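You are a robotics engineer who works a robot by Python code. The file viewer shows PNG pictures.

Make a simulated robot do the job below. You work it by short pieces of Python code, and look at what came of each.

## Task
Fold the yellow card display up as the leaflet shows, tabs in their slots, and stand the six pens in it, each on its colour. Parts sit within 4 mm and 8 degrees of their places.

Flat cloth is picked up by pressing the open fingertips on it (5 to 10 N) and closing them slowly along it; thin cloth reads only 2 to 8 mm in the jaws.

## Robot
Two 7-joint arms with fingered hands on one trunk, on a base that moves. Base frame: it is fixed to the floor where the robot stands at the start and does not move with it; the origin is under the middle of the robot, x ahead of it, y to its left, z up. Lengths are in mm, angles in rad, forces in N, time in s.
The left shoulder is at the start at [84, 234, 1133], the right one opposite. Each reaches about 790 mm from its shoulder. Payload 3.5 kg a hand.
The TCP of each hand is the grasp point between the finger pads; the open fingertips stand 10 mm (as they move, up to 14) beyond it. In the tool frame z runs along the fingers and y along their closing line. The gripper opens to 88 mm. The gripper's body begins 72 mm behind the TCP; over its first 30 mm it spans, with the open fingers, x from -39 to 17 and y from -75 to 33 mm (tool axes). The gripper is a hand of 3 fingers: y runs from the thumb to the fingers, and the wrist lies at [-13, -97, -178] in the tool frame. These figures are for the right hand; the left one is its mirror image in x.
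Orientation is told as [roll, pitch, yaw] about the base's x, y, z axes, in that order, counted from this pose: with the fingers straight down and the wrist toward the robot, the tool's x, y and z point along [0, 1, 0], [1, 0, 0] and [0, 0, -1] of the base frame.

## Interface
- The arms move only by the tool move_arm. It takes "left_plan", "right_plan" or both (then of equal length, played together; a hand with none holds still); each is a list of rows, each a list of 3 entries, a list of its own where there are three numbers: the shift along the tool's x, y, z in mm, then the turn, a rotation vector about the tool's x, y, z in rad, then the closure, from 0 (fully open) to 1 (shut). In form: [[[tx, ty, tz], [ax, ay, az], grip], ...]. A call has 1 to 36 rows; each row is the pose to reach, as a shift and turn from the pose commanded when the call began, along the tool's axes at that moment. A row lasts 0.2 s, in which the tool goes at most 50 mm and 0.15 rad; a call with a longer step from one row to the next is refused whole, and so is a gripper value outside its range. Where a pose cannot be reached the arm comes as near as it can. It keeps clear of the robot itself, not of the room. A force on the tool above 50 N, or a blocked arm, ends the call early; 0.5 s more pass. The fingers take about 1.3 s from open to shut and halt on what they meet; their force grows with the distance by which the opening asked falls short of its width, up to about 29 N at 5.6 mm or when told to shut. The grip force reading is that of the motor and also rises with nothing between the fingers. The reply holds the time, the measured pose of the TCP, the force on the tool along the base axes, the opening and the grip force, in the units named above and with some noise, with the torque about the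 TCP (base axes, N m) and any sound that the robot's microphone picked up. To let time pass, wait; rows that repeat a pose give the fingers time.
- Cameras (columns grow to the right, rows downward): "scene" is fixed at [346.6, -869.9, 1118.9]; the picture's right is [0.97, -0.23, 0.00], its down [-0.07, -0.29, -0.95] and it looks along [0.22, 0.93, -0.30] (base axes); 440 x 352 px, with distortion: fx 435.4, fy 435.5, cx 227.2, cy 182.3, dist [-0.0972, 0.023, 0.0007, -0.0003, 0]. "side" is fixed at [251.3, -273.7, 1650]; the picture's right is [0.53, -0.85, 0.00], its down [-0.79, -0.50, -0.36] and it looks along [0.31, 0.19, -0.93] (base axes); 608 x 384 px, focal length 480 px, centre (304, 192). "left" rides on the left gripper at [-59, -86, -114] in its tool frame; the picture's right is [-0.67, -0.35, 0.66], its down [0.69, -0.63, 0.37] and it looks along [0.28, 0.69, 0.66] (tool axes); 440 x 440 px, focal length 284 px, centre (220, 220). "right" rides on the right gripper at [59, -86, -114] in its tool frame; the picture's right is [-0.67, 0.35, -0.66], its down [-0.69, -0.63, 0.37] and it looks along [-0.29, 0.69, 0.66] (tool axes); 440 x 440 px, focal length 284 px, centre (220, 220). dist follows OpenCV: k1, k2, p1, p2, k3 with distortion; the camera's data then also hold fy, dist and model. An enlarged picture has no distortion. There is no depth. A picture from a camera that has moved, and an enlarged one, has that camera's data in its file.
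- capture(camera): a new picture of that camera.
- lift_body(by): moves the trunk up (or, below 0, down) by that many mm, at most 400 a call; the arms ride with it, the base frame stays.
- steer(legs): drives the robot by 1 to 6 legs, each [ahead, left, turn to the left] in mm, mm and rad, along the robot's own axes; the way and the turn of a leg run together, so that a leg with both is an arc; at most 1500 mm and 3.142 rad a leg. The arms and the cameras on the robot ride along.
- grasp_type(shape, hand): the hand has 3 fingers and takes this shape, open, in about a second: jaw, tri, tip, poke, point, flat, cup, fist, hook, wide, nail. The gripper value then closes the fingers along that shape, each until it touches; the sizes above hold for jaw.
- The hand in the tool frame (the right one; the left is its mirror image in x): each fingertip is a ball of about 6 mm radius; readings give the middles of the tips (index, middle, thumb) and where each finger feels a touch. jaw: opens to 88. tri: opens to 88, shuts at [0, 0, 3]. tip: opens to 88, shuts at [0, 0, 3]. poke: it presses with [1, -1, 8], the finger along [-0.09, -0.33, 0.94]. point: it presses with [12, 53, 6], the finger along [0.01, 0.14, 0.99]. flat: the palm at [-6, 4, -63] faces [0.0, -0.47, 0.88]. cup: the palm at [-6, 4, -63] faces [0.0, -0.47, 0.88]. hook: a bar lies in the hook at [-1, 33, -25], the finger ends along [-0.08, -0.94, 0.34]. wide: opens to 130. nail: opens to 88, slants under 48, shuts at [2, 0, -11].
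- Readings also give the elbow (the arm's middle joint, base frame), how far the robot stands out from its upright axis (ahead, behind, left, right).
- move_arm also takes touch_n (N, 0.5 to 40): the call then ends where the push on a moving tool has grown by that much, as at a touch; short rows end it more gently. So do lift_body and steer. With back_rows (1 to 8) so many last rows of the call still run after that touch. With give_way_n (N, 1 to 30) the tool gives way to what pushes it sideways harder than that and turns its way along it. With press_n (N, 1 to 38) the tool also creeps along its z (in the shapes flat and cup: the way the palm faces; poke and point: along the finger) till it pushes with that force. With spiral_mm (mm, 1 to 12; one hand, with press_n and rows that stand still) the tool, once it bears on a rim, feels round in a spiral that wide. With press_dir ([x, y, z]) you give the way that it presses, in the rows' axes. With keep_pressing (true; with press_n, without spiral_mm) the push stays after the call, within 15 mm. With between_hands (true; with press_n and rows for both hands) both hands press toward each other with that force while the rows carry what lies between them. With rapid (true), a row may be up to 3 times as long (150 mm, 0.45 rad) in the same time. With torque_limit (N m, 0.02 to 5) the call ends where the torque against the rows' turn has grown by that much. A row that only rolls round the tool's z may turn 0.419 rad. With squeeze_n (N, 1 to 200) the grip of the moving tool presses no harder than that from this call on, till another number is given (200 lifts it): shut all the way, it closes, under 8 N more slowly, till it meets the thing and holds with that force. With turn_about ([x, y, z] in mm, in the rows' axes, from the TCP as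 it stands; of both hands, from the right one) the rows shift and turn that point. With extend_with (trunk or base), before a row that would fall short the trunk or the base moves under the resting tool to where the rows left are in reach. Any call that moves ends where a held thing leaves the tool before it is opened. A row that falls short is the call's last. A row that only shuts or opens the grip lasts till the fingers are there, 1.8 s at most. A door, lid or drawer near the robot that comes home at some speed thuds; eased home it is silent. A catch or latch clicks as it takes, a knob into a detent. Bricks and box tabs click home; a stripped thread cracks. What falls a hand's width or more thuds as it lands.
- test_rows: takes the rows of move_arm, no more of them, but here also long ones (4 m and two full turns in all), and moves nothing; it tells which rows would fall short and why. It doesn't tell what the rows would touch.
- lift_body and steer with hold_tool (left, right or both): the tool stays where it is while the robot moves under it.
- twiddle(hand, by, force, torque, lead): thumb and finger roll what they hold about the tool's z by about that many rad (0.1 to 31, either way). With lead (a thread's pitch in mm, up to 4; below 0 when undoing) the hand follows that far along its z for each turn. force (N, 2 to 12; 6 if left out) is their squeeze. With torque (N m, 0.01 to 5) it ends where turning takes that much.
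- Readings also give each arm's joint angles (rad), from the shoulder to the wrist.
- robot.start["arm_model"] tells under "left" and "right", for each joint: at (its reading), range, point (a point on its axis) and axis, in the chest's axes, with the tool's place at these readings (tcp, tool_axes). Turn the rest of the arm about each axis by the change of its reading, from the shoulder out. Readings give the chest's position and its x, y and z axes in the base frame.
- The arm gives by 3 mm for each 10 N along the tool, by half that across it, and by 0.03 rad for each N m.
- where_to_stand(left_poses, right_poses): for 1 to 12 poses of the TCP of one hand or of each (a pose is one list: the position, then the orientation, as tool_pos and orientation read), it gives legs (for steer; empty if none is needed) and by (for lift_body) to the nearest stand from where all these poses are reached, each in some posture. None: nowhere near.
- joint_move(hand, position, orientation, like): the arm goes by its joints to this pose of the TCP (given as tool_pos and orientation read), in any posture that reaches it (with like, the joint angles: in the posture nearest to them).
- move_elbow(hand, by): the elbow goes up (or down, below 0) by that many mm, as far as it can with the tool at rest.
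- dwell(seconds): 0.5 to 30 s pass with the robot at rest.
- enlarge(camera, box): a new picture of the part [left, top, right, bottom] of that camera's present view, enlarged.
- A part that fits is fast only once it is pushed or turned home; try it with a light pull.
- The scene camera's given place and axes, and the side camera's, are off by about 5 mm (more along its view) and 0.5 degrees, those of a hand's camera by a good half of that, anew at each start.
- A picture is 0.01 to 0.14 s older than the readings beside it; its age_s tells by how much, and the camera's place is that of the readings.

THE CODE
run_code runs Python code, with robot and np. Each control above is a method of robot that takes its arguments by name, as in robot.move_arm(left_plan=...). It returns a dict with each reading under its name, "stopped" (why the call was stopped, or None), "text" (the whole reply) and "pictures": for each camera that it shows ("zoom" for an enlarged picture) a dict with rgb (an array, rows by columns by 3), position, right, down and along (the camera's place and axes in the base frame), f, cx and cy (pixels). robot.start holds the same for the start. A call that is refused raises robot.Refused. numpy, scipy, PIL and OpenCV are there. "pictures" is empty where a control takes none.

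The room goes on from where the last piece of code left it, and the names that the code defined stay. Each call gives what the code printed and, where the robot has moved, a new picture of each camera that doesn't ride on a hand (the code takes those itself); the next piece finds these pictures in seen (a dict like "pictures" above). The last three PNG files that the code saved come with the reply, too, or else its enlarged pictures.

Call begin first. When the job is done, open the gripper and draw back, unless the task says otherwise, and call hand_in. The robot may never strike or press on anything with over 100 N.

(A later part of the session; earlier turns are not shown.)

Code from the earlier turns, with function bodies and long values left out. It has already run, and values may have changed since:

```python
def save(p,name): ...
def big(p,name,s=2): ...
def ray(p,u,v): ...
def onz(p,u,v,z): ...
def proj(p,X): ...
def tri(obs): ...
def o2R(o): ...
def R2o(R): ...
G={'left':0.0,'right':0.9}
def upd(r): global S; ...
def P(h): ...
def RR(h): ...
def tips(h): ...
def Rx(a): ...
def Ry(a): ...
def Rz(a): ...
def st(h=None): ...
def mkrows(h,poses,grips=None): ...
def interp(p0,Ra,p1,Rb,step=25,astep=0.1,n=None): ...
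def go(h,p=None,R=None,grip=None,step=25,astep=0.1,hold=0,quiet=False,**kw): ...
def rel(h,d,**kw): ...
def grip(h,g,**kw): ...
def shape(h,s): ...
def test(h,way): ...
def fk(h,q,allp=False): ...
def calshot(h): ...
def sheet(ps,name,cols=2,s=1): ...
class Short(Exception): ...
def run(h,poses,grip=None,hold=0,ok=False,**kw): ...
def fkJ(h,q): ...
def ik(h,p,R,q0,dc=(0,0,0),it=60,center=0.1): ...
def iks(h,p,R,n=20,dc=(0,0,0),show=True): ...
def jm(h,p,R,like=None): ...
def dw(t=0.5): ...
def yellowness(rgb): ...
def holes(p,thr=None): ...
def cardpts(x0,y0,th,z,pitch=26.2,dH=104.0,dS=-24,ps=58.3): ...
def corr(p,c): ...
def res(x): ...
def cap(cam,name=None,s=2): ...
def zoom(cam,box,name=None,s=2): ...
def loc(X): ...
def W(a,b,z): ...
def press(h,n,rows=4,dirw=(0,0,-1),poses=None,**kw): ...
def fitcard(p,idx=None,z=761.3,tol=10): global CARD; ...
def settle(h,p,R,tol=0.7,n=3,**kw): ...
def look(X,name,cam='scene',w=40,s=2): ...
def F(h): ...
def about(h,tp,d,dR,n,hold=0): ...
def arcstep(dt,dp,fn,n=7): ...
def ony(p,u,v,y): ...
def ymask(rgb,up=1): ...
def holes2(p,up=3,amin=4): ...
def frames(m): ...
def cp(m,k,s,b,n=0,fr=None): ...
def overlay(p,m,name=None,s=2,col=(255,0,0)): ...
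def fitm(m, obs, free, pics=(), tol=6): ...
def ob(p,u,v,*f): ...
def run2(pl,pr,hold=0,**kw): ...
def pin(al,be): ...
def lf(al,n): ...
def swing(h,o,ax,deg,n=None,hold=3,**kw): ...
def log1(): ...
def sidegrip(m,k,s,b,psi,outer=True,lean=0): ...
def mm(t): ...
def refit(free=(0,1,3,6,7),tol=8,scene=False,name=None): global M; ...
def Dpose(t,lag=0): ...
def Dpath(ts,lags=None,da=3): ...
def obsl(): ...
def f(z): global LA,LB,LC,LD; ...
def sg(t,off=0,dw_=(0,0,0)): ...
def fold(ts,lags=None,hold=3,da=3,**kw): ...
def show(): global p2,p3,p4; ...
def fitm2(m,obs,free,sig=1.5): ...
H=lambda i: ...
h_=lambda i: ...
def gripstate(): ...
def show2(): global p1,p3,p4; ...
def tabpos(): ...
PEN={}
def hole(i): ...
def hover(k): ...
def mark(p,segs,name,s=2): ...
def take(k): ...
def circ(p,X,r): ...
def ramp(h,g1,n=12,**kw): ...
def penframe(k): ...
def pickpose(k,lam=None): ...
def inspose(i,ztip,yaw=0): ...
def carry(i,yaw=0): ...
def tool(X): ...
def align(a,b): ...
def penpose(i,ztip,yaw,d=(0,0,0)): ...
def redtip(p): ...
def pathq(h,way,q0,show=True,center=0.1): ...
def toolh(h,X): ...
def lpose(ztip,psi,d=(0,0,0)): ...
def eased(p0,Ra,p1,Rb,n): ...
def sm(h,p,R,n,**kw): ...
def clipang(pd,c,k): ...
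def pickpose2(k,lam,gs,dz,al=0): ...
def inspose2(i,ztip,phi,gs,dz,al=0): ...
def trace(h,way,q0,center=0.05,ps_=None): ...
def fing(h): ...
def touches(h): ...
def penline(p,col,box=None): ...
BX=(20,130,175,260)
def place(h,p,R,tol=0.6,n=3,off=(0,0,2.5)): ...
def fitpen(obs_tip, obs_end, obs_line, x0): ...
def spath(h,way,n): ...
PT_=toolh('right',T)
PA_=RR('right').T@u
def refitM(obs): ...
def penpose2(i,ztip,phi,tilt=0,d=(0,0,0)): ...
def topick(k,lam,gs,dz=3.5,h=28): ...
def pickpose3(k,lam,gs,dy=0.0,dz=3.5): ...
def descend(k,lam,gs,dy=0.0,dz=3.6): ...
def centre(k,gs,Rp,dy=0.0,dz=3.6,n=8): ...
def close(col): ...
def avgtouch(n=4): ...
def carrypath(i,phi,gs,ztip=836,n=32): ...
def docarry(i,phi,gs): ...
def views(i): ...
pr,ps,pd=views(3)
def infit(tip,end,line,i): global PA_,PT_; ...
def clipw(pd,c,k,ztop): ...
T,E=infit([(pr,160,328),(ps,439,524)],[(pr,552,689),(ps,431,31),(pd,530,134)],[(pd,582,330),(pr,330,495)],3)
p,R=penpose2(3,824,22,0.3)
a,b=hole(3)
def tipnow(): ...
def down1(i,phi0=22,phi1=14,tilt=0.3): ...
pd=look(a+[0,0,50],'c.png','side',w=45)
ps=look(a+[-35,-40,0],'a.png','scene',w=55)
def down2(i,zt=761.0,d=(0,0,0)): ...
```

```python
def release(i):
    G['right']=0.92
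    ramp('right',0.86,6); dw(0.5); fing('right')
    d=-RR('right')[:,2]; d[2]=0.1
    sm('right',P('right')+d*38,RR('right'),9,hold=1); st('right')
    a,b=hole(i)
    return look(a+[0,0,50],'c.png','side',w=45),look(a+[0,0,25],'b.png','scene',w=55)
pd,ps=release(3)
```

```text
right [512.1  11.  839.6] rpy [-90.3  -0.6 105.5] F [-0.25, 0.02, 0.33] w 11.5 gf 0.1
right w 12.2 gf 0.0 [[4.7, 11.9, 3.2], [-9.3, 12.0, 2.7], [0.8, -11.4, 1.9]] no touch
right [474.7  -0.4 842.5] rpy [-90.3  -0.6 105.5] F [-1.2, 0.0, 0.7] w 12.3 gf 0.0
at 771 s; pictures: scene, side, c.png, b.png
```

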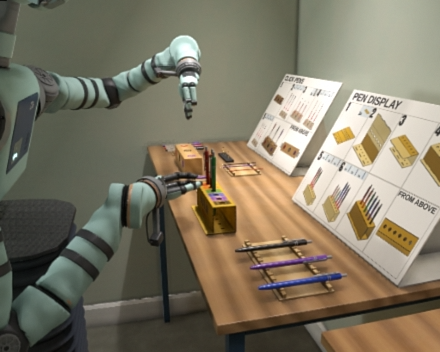

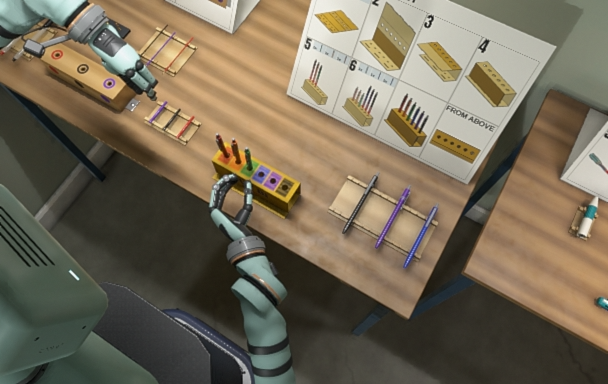

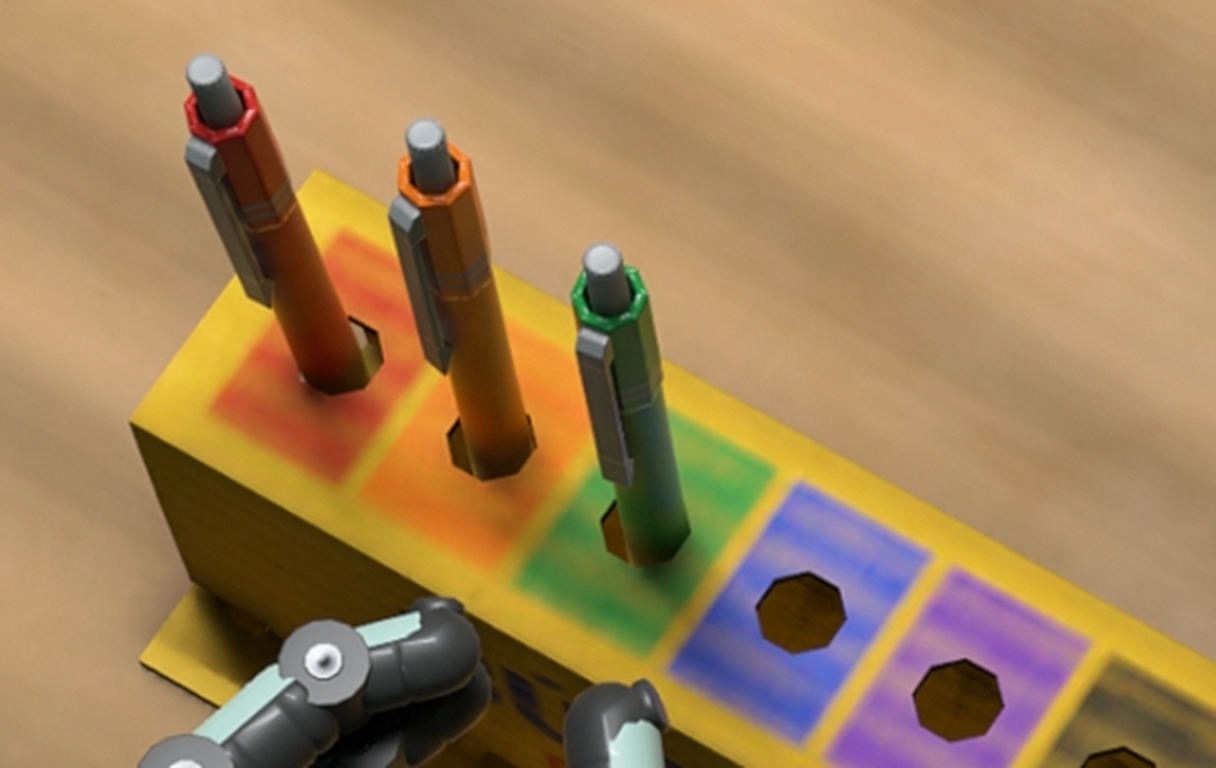

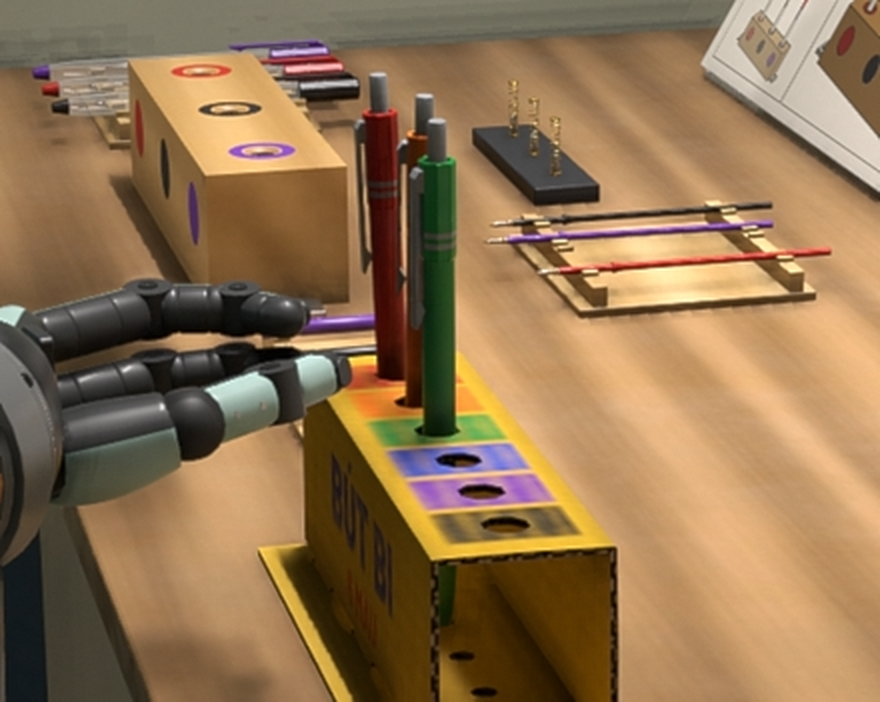

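```python
print(tri([(pd,603/2,260/2),(ps,436/2,120/2)]),clipw(pd,(611,299),(594,343),906.5))
pp,Rp=topick('blue',12,80)
PEN['purple']=(np.array([519.5,-266.2,776.3]),np.array([519.5,-266.2,776.3])+(PEN['purple'][1]-PEN['purple'][0]))
segs=[list(PEN[k]) for k in ('blue','black','purple')]
pr=cap('right'); mark(pr,segs,'a.png')
ps=look(pp-[10,0,0],'b.png','scene',w=62); mark(ps,segs,'b.png')
pd=look(pp-[10,0,0],'c.png','side',w=70); mark(pd,segs,'c.png')
```

```text
(array([514.86,   6.71, 906.64]), [0.0, 0.0]) 187.8
right [ 593.5 -327.1  810.6] rpy [  0.1 -12.1  91.5] F [0.12, -0.05, -0.31] w 12.3 gf 0.0
[1.124, 1.059, -0.517, 1.018, 2.67, -1.965, -0.838]
at 778 s; pictures: scene, side, a.png, b.png, c.png
```

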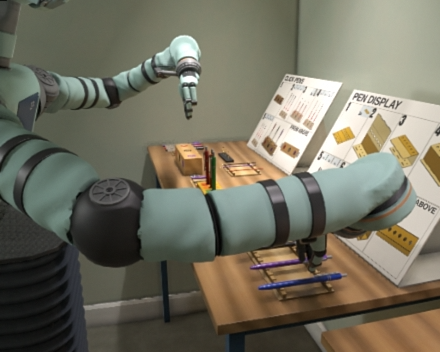

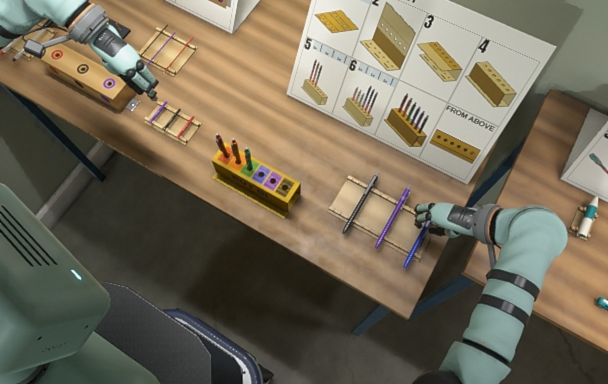

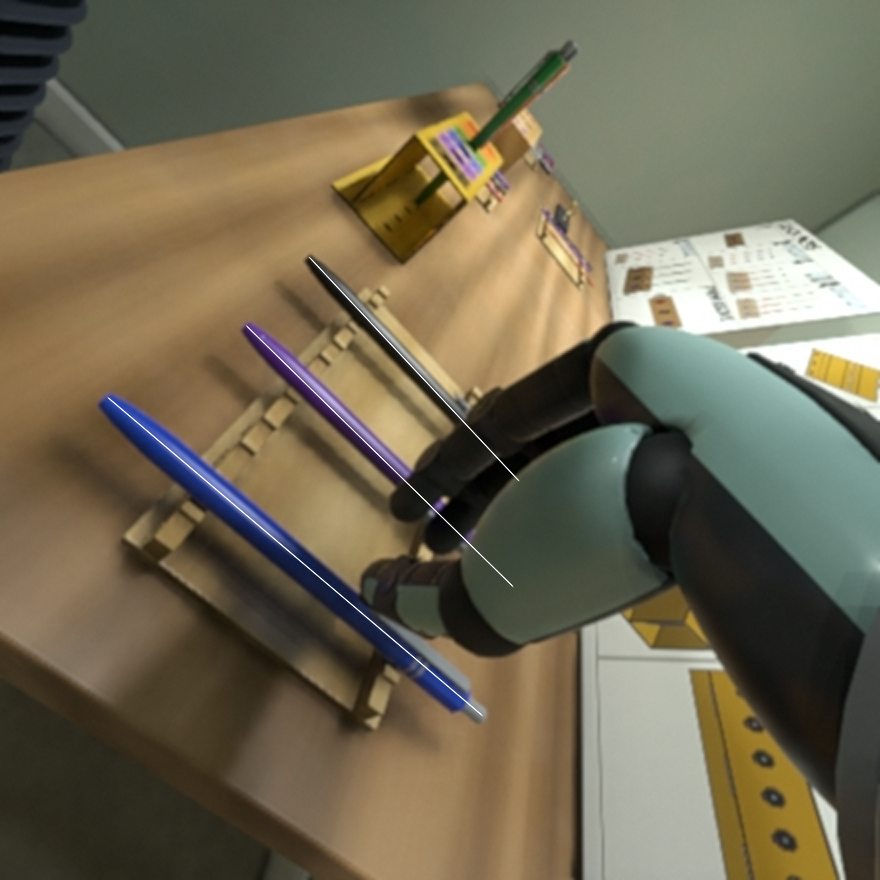

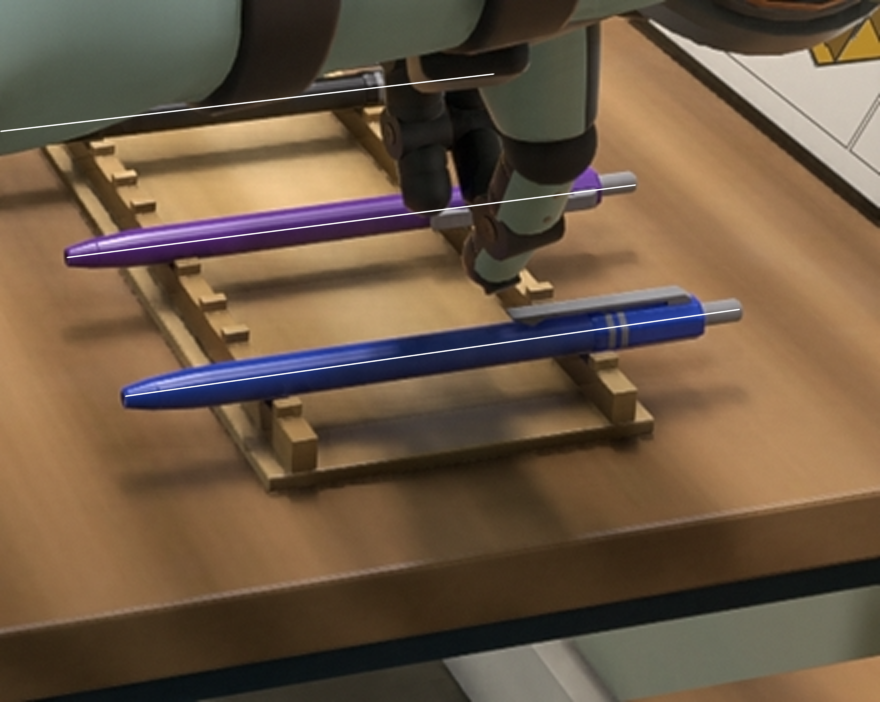

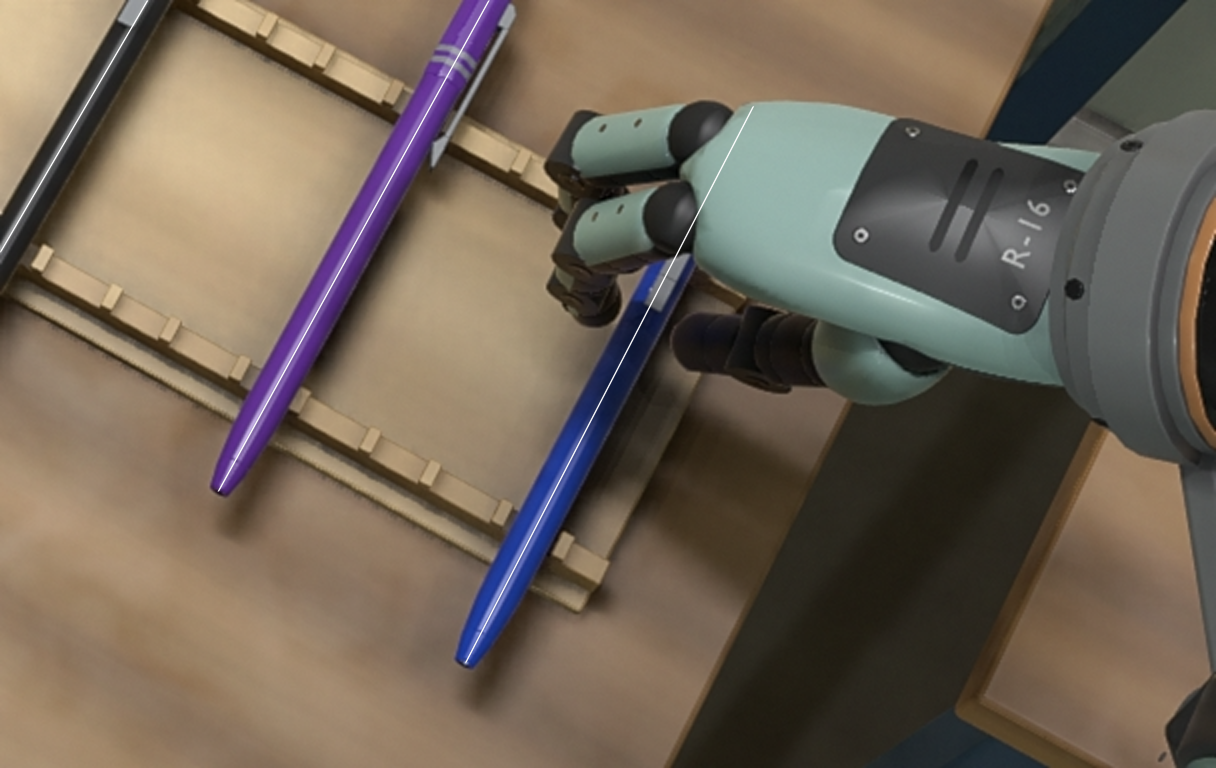

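```python
ramp('right',0.82,3); ramp('right',0.855,3); fing('right')
def descend(k,lam,gs,dy=0.0,dz=3.5):
    pp,Rp=pickpose3(k,lam,gs,dy,dz)
    sm('right',pp-Rp[:,2]*13,Rp,5,hold=1); dw(0.5)
    sm('right',pp,Rp,6,hold=1); dw(0.5)
    return pp,Rp,centre(k,gs,Rp,dy,dz)
pp,Rp,ok=descend('blue',9,81)
print(penline(cap('right'),'blue',BX))
if ok: close('blue')
pr=cap('right'); mark(pr,segs,'a.png')
ps=look(pp-[10,0,0],'b.png','scene',w=62); mark(ps,segs,'b.png')
pd=look(pp-[10,0,0],'c.png','side',w=45); mark(pd,segs,'c.png')
```

```text
right [ 593.5 -327.1  810.6] rpy [  0.1 -12.1  91.5] F [0.09, 0.05, 0.13] w 15.7 gf 0.0
right [ 593.5 -327.1  810.6] rpy [  0.1 -12.1  91.5] F [0.1, -0.19, 0.04] w 14.2 gf 0.1
right w 14.2 gf 0.1 [[5.0, 12.3, 2.7], [-8.9, 11.3, 3.0], [-0.1, -12.3, 3.0]] no touch
pen in tool [0.2 0.1 2.4] [-1. -0. -0.]
pen in tool [0.8 0.2 3.3] [-1. -0. -0.]
(array([ 79.71, 162.26]), 43.08, array([127.4, 206.2]))
right [ 596.4 -327.2  779.8] rpy [ 0.3 -8.8 92. ] F [0.03, 0.01, 0.07] w 10.6 gf 0.1
right w 11.0 gf 0.2 [[5.8, 11.3, 3.7], [-8.7, 11.1, 3.0], [0.1, -12.7, 2.0]] no touch
right [ 596.4 -327.2  779.8] rpy [ 0.3 -8.8 92. ] F [-0.02, 0.1, -0.08] w 9.2 gf 2.5
   ! ['right_touch: [[5.0, 4.8, 2.9], [-8.9, 4.5, 3.4], [0.0, -5.0, 3.7]]']
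right w 9.2 gf 2.5 [[5.0, 9.6, 3.0], [-9.0, 9.7, 2.4], [0.2, -9.9, 2.1]] touch: [[5.0, 4.8, 2.9], [-8.9, 4.5, 3.4], [0.0, -5.0, 3.7]]
right [ 596.4 -327.2  779.7] rpy [ 0.3 -8.8 92. ] F [-0.01, -0.01, -0.04] w 9.1 gf 2.6
   ! ['right_touch: [[5.5, 5.2, 3.1], [-9.1, 4.4, 3.2], [0.1, -4.4, 3.2]]']
right w 9.1 gf 2.6 [[5.0, 9.6, 3.0], [-9.0, 9.7, 2.4], [0.2, -9.9, 2.1]] touch: [[5.5, 5.2, 3.1], [-9.1, 4.4, 3.2], [0.1, -4.4, 3.2]]
(array([ 81.49, 160.61]), 43.39, array([128. , 204.1]))
at 789 s; pictures: scene, side, a.png, b.png, c.png
```

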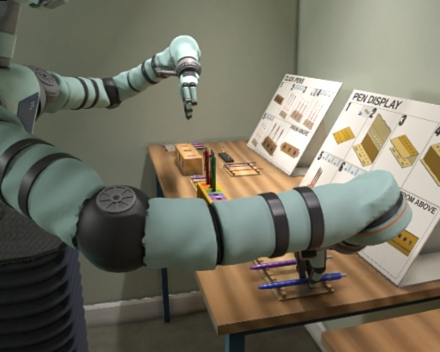

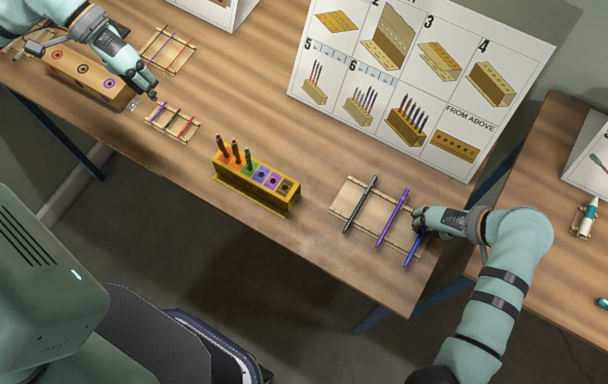

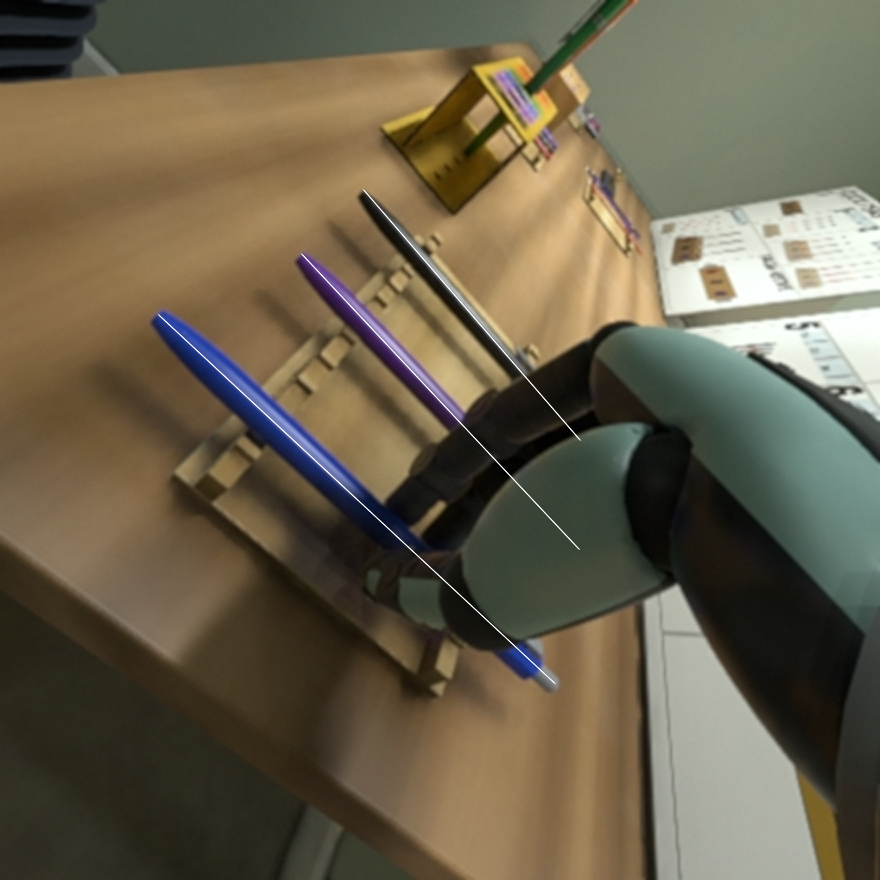

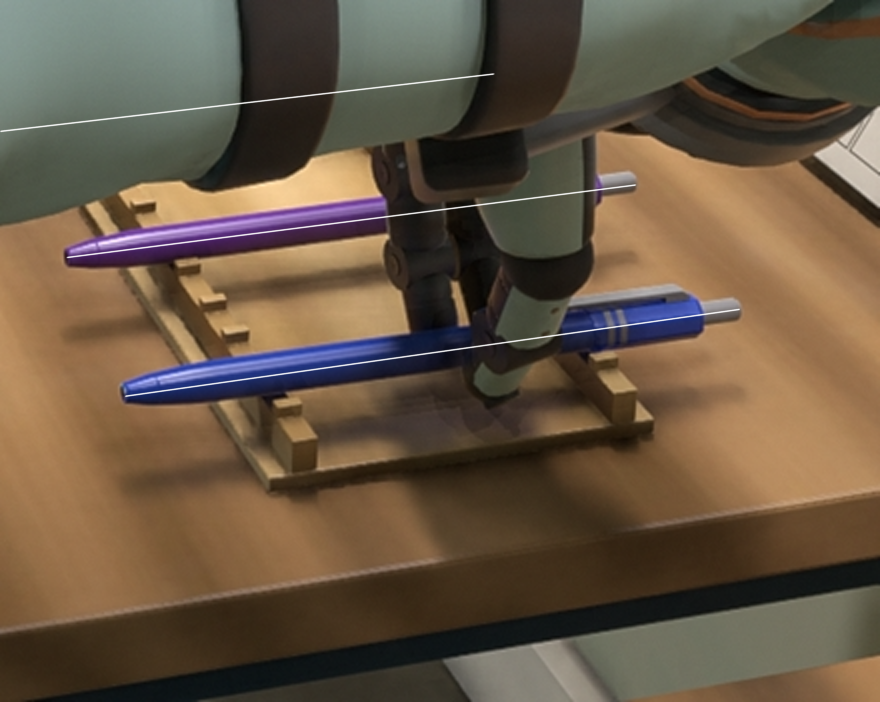

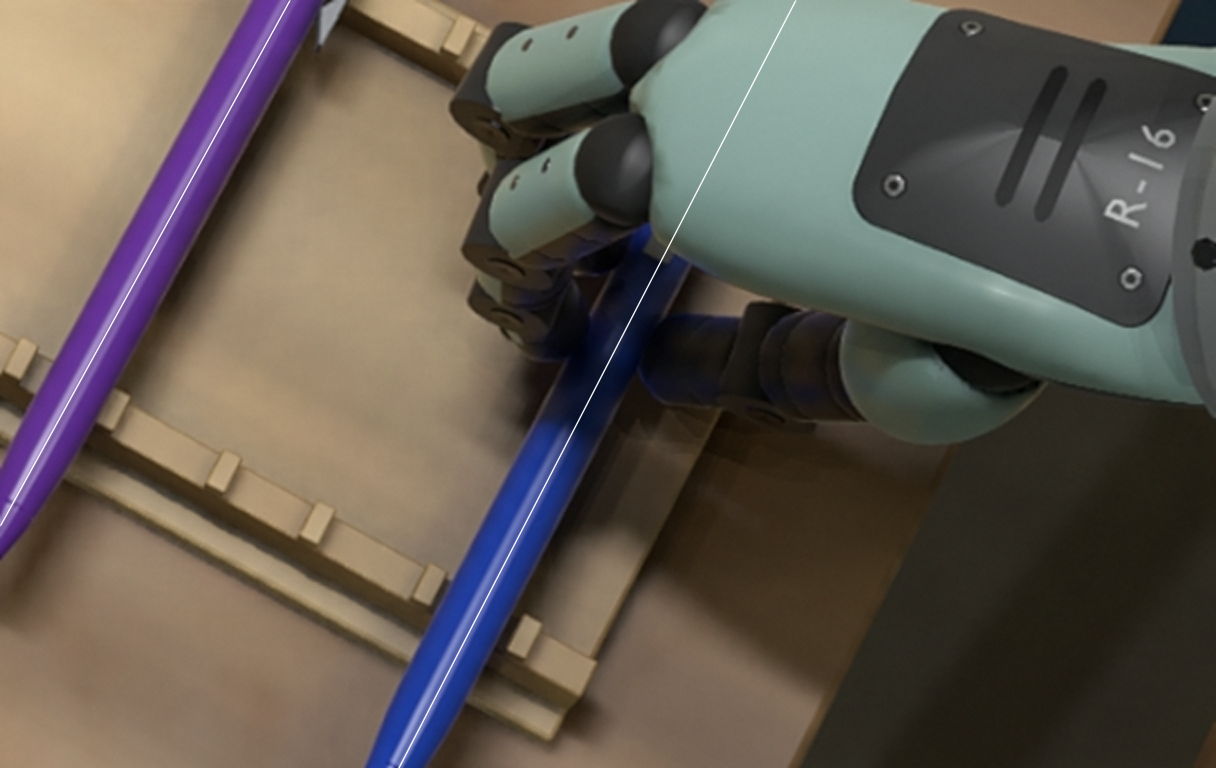

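```python
def lifttest(col):
    p0=P('right')+[0,0,7]; R_=RR('right')
    sm('right',p0,R_,3,hold=1); A=penline(cap('right'),col,BX); print(A)
    poses=[]
    for i in range(2):
        poses+=[(p0+[3,0,3],Rz(1.5)@R_),(p0+[0,0,4],R_),(p0+[-3,0,2],Rz(-1.5)@R_),(p0+[0,0,0],R_)]
    run('right',poses,hold=1); B=penline(cap('right'),col,BX); print(B); avgtouch(3)
    return np.linalg.norm(A[0]-B[0])<2.0 and all(x is not None for x in touches('right'))
if lifttest('blue'):
    docarry(4,22,82)
    pr,ps,pd=views(4)
else: cap('right','a.png')
```

```text
(array([ 81.61, 160.51]), 43.41, array([128.3, 204.3]))
(array([ 81.66, 160.49]), 43.45, array([128.2, 204.1]))
touch [[5.2, 5.4, 3.2], [-9.1, 5.1, 2.9], [0.3, -5.0, 3.4]] tips [[5.0, 9.6, 3.0], [-9.0, 9.7, 2.4], [0.2, -9.9, 2.1]] w 9.1
min tip z over display 836.0
right [512.  -18.1 917.8] rpy [-89.9   0.1 113.4] F [0.1, -0.3, 0.0] w 9.2 gf 2.1
   ! ['right_touch: [[4.9, 5.2, 2.7], [-8.1, 5.0, 3.5], [-0.5, -5.2, 3.6]]']
[0.534, 0.29, -0.225, 2.279, 1.246, -1.021, -1.639] [209.1, -301.2, 743.6]
at 800 s; pictures: scene, side, a.png, b.png, c.png
```

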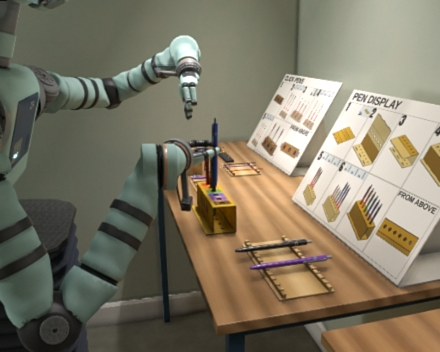

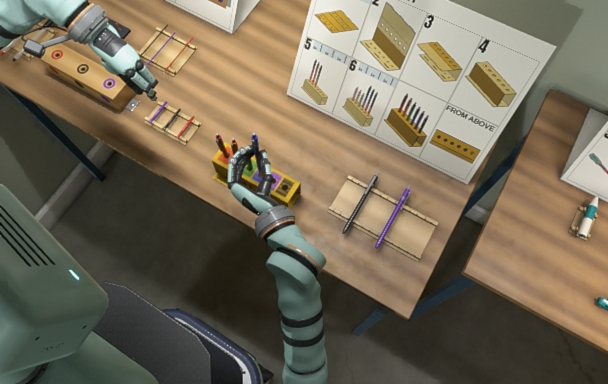

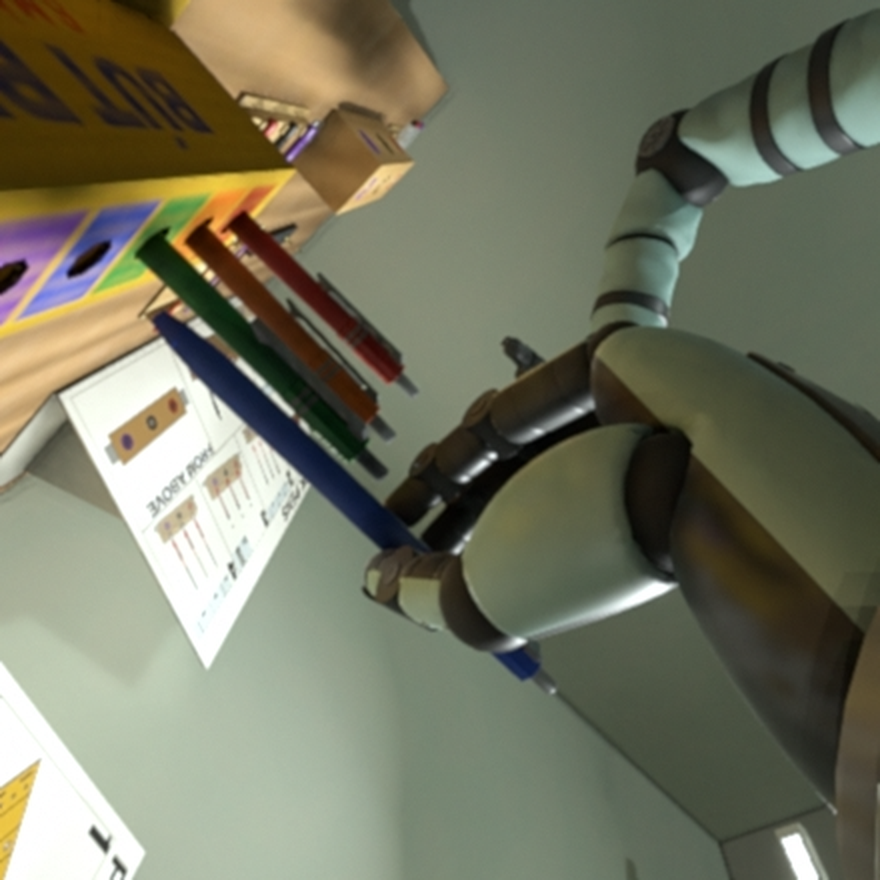

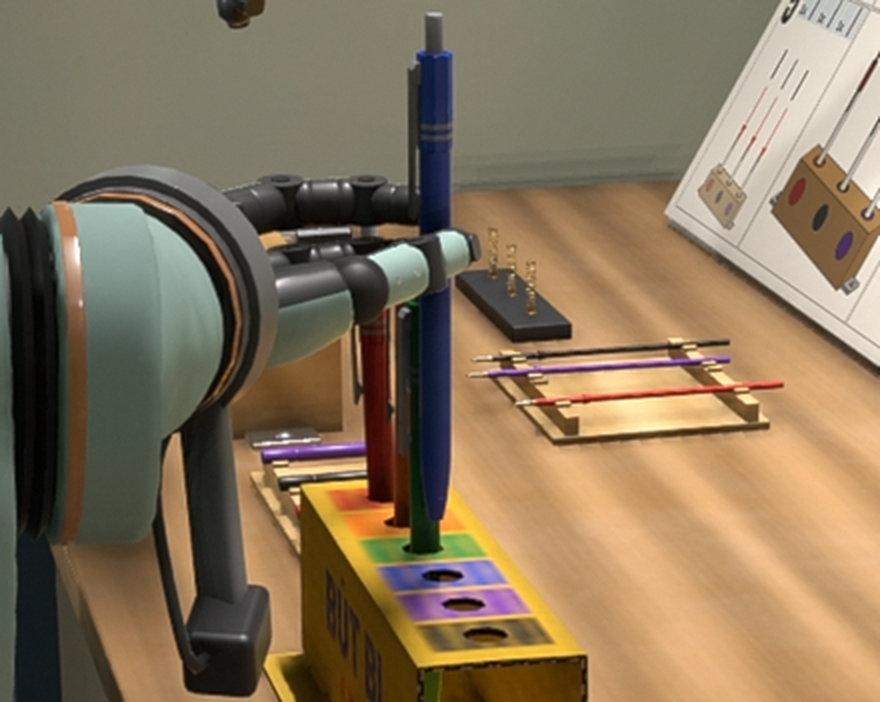

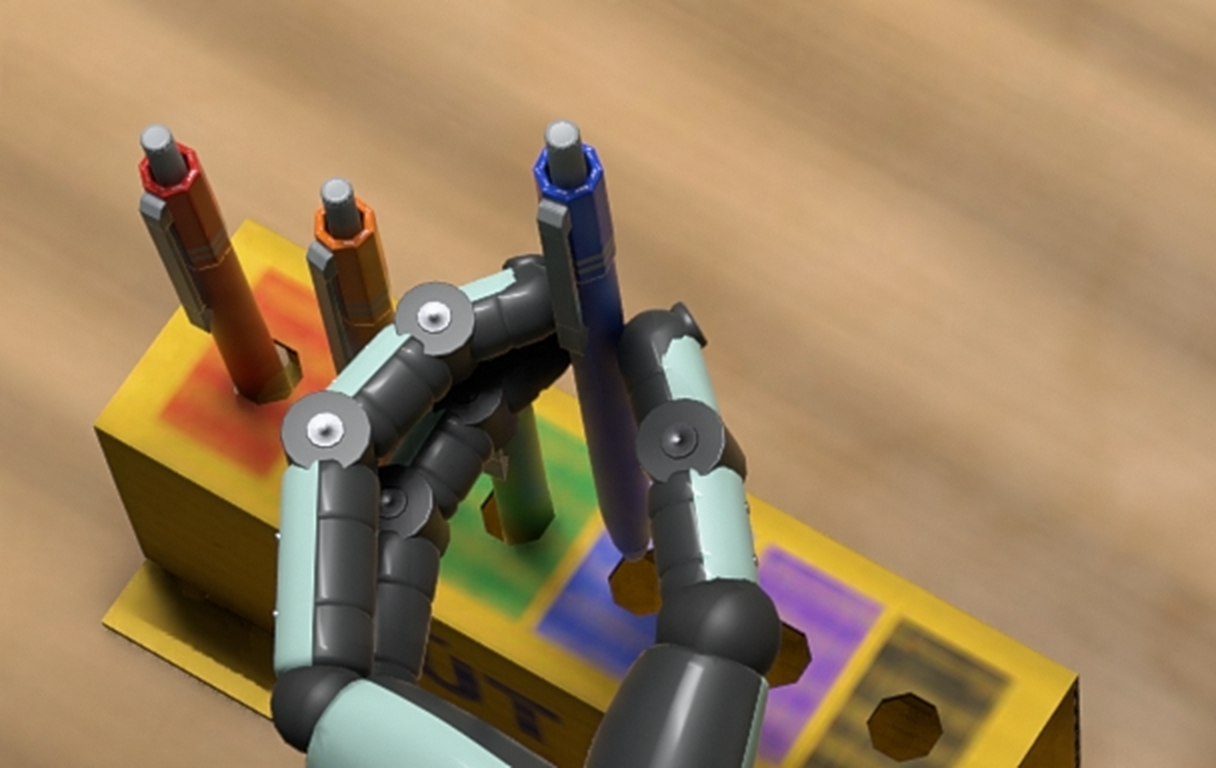

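```python
T,E=infit([(pr,158,319),(ps,436,519),(pd,635,550)],[(pr,551,688),(ps,434,14),(pd,562,136)],[(pd,602,350),(pr,330,488)],4)
print('clip',clipw(pd,(570,172),(553,215),E[2]))
print(onz(pd,905/2,727/2,818.3),hole(6)[0],onz(ps,443/2,576/2,818.3),hole(4)[0])
a,b=hole(4)
p,R=penpose2(4,824,24,0.3)
sm('right',p,R,6,hold=2); st('right'); print(tipnow())
assert np.linalg.norm(tipnow()[:2]-a[:2])<2.5
down1(4,24,16)
ps2=look(b+[0,0,5],'b.png','scene',w=15)
pd=look(a+[0,0,50],'c.png','side',w=45)
ps=look(a+[-35,-40,0],'a.png','scene',w=55)
```

```text
T [514.4 -16.  836.1] yaw 1190.3 pitch 90.6 maxres 1.65
tip tool [81.68  1.12  3.18] axis [-1.   -0.01 -0.  ] hole [515.5  -15.61 817.15]
clip 188.0
[517.12 -66.66 818.3 ] [516.71 -67.59 817.15] [515.76 -14.71 818.3 ] [515.5  -15.61 817.15]
right [512.6 -15.7 905.3] rpy [-89.7   0.1 115. ] F [-0.11, -0.26, -0.13] w 9.2 gf 2.7
   ! ['right_touch: [[5.3, 5.3, 3.8], [-9.2, 4.9, 2.8], [0.0, -5.0, 2.7]]']
[514.7 -13.6 823.6]
808 [517.4 -16.3 807.6] [0.1 0.6 0.6]
778 [516.8 -16.5 777.9] [0.6 0.2 0.7]
766.5 [514.4 -15.3 766.3] [-0.4  0.6  0.2]
right [512.1 -16.5 847.9] rpy [-89.6   0.6 107.4] F [-0.49, 0.39, -0.09] w 9.2 gf 2.6
   ! ['right_touch: [[4.7, 5.3, 3.1], [-9.6, 5.2, 2.9], [0.0, -5.0, 3.0]]']
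[514.5 -15.4 766.2] [515.89 -15.6  761.  ]
at 808 s; pictures: scene, side, b.png, c.png, a.png
```

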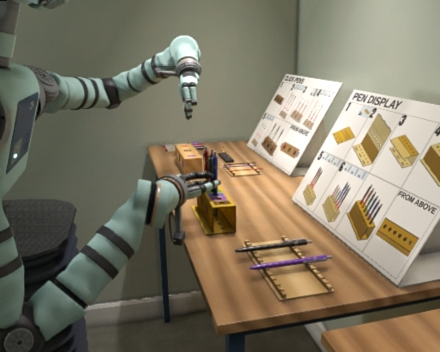

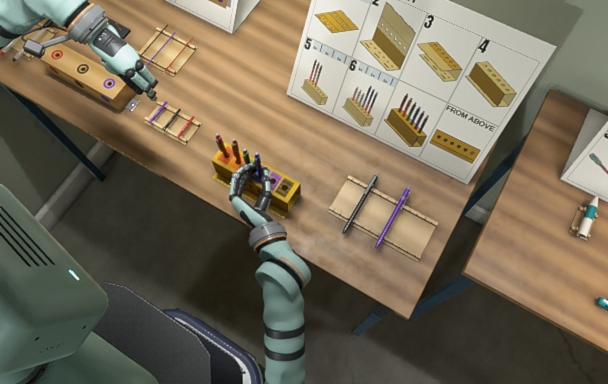

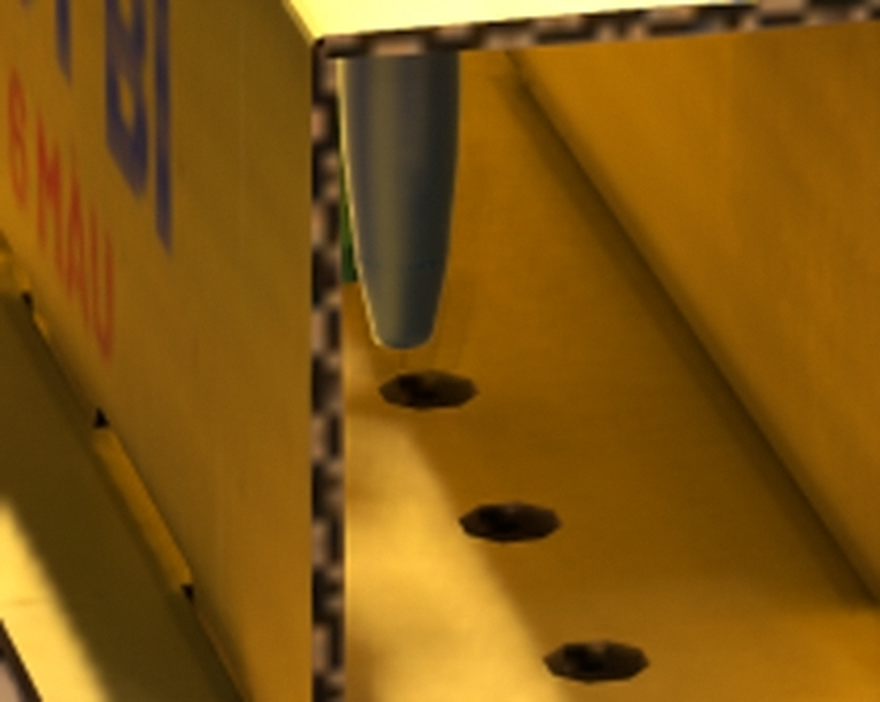

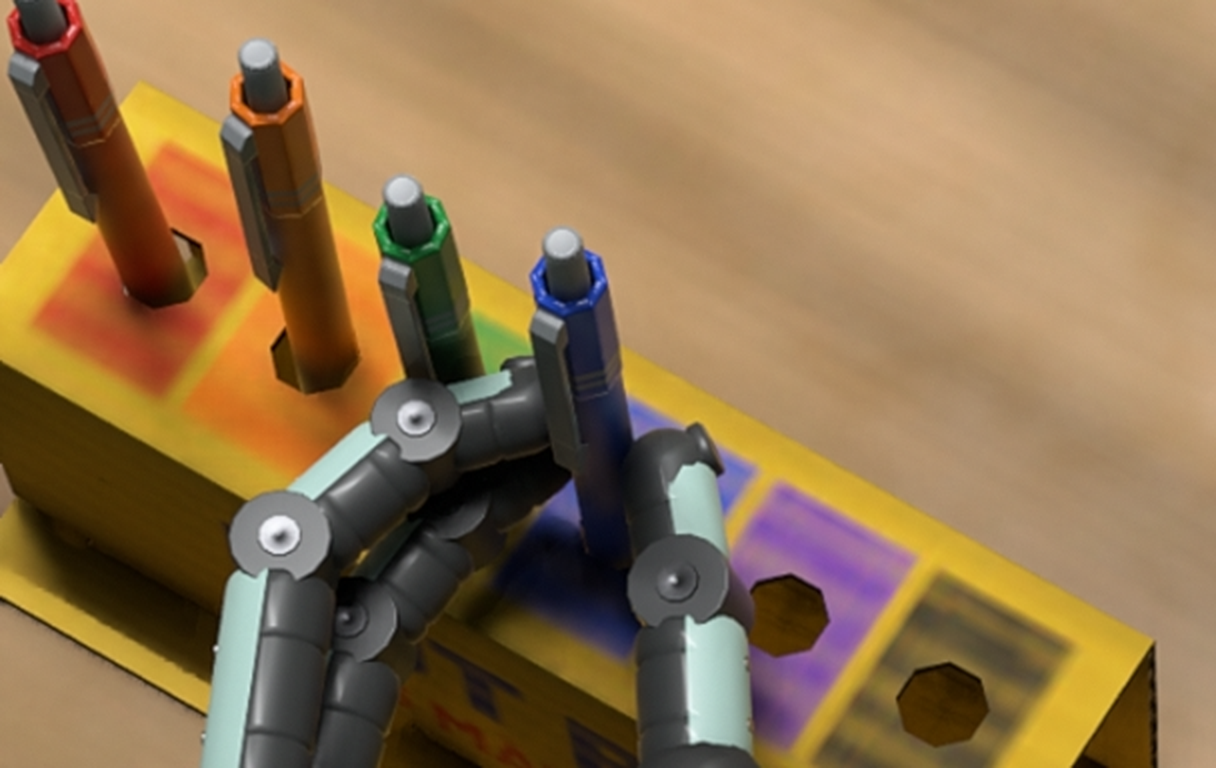

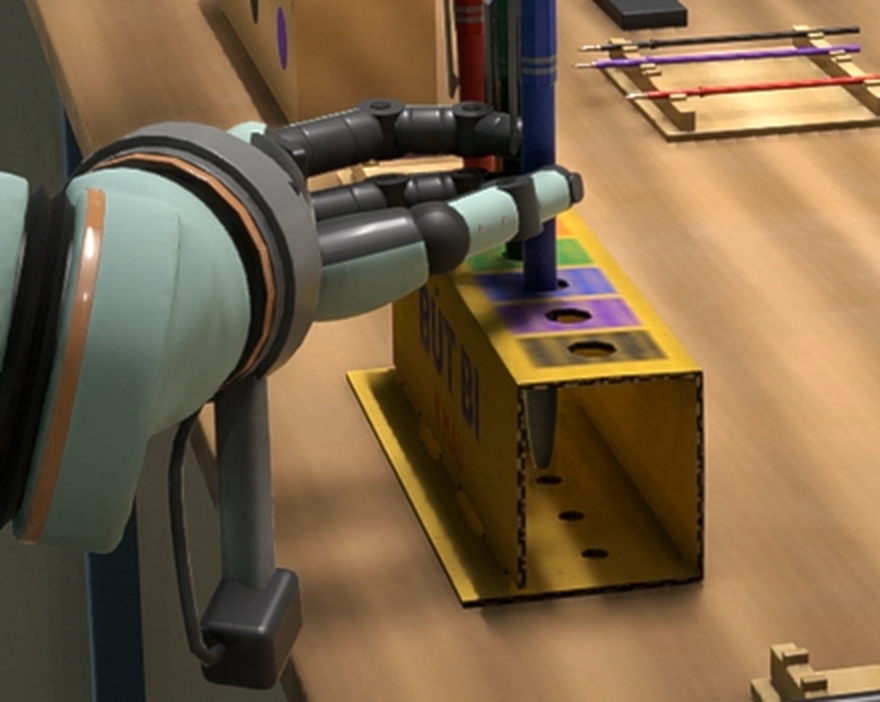

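```python
def nudge(d):
    p=P('right')+np.array(d,float); R=RR('right')
    run('right',[(p+[0,0,2],R),(p+[0,0,2],R),(p+[0,0,1],R),(p,R),(p,R)]); dw(0.5); print(tipnow())
nudge([1.6,0,-0.5])
ps2=look(b+[0,0,5],'b.png','scene',w=15)
```

```text
[515.5 -14.5 766.1]
at 809 s; pictures: scene, side, b.png
```

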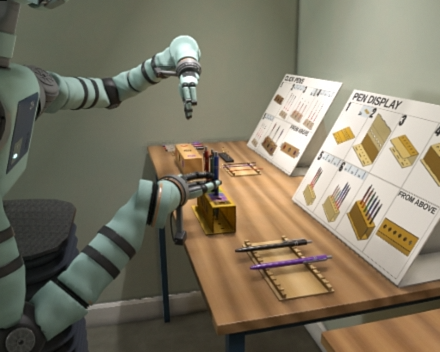

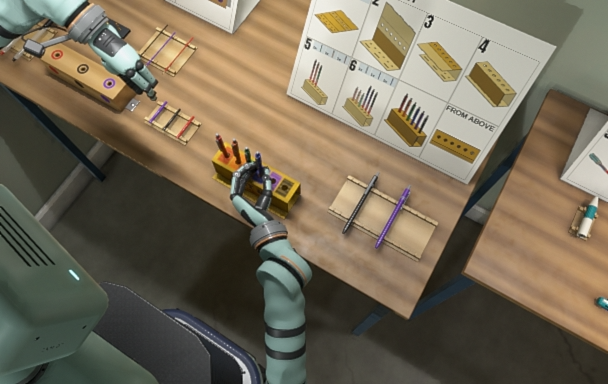

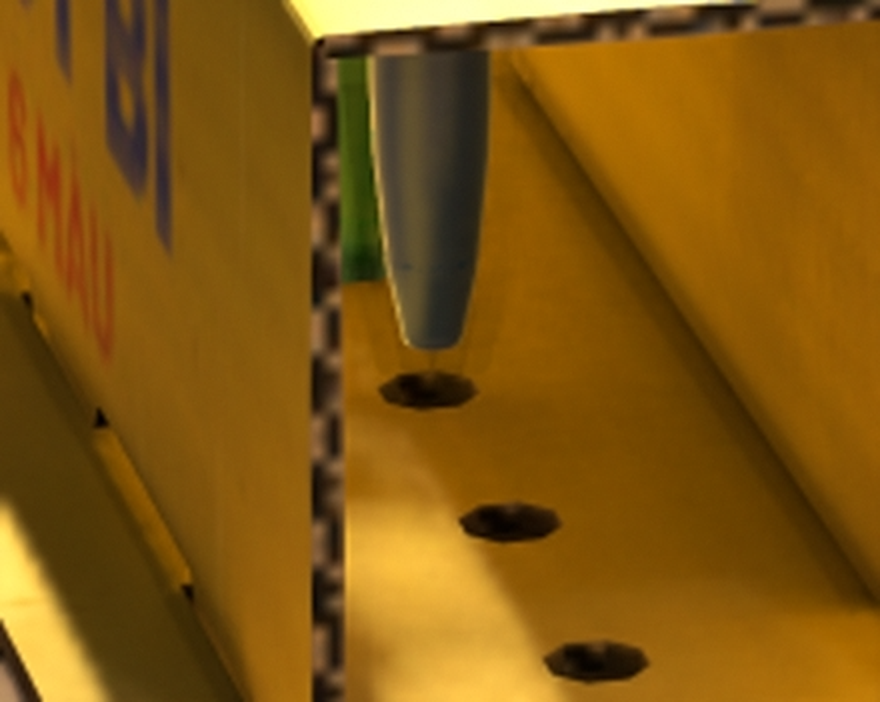

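```python
down2(4,760.8,np.array([0,-0.5,0]))
ps2=look(b+[0,0,5],'b.png','scene',w=15)
```

```text
right [513.5 -17.8 842.3] rpy [-89.6   0.6 107.4] F [-0.16, 0.36, -0.17] w 9.2 gf 2.3
   ! ['right_touch: [[4.6, 4.8, 3.3], [-9.2, 4.7, 3.1], [-0.1, -4.9, 3.4]]']
[515.9 -16.7 760.6] [515.89 -15.6  761.  ]
at 811 s; pictures: scene, side, b.png
```

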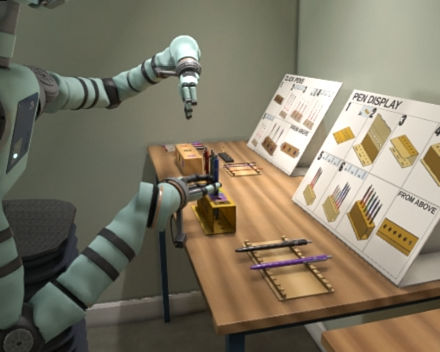

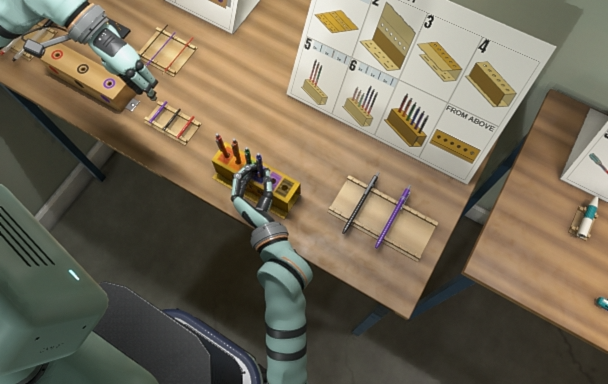

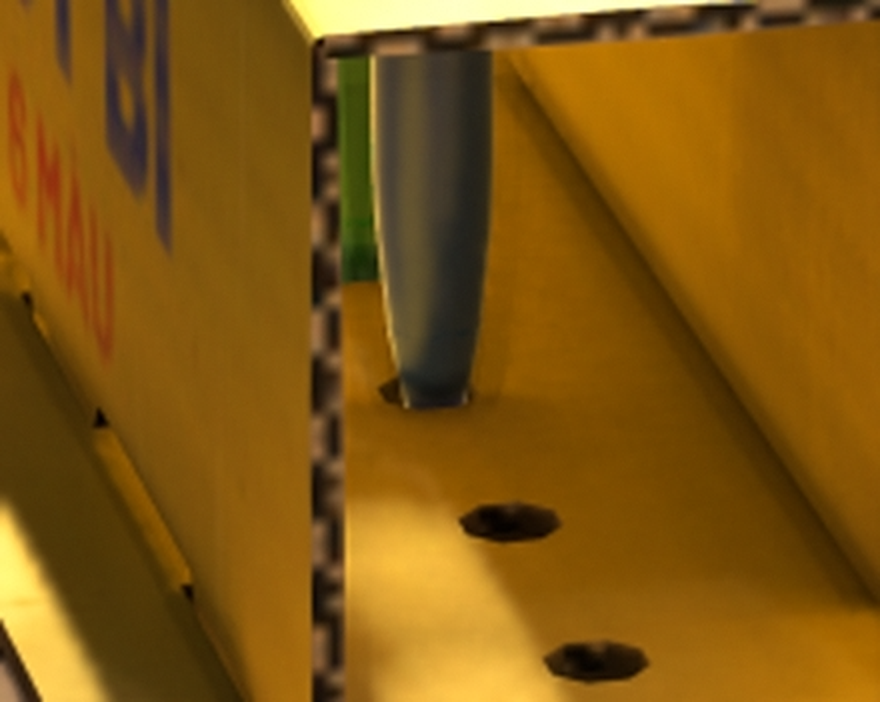

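```python
pd,ps=release(4)
qq=[1.14,1.091,-0.644,1.11,2.679,-1.806,-0.883]
for lam in (-40,-30,-15,0,15,25,35,45,55):
    pp,Rp=pickpose3('purple',lam,80)
    q,e,m,ps_=ik('right',pp,Rp,qq,it=60,center=0.05); print(lam,q.round(2),round(e,1),round(m,2),ps_[3].round(),'cam',(pp+Rp@np.array([59,-86,-114])).round(),'wrist',(pp+Rp@np.array([-13,-97,-178])).round())
```

```text
right [513.5 -17.8 842.3] rpy [-89.6   0.6 107.4] F [-0.15, -0.25, -0.11] w 11.7 gf 0.0
right w 12.0 gf 0.0 [[5.1, 12.4, 4.2], [-8.6, 12.5, 2.8], [0.1, -13.1, 2.2]] no touch
right [476.8 -28.4 846.7] rpy [-89.6   0.6 107.4] F [0.1, -0.6, 0.0] w 11.7 gf 0.0
-40 [ 1.5   0.94 -1.16  1.35  2.03 -1.87 -0.29] 0.0 0.83 [ 379. -387.  999.] cam [ 541. -256.  921.] wrist [ 612. -221.  977.]
-30 [ 1.42  0.98 -1.03  1.34  2.09 -1.81 -0.4 ] 0.0 0.77 [ 366. -403.  989.] cam [ 542. -281.  921.] wrist [ 613. -257.  981.]
-15 [ 1.29  1.   -0.83  1.28  2.21 -1.76 -0.57] 0.0 0.65 [ 349. -419.  967.] cam [ 543. -318.  912.] wrist [ 615. -310.  976.]
0 [ 1.16  0.96 -0.6   1.18  2.35 -1.8  -0.71] 0.0 0.51 [ 336. -423.  938.] cam [ 544. -352.  894.] wrist [ 616. -360.  957.]
15 [ 1.06  0.87 -0.36  1.04  2.48 -1.93 -0.79] 0.0 0.38 [ 330. -412.  908.] cam [ 544. -379.  867.] wrist [ 617. -404.  926.]
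25 [ 1.04  0.78 -0.2   0.91  2.56 -2.06 -0.81] 0.0 0.3 [ 332. -398.  892.] cam [ 545. -393.  846.] wrist [ 618. -428.  899.]
35 [ 1.05  0.69  0.    0.75  2.62 -2.25 -0.78] 0.0 0.24 [ 339. -377.  881.] cam [ 545. -403.  823.] wrist [ 618. -447.  869.]
45 [ 1.12  0.6   0.25  0.51  2.66 -2.5  -0.73] 0.0 0.2 [ 355. -357.  888.] cam [ 545. -409.  798.] wrist [ 619. -460.  836.]
55 [ 1.3   0.63  1.65  0.05  1.45 -2.73 -0.81] 46.4 0.02 [ 371. -348.  909.] cam [ 545. -411.  773.] wrist [ 619. -468.  800.]
at 816 s; pictures: scene, side, c.png, b.png
```

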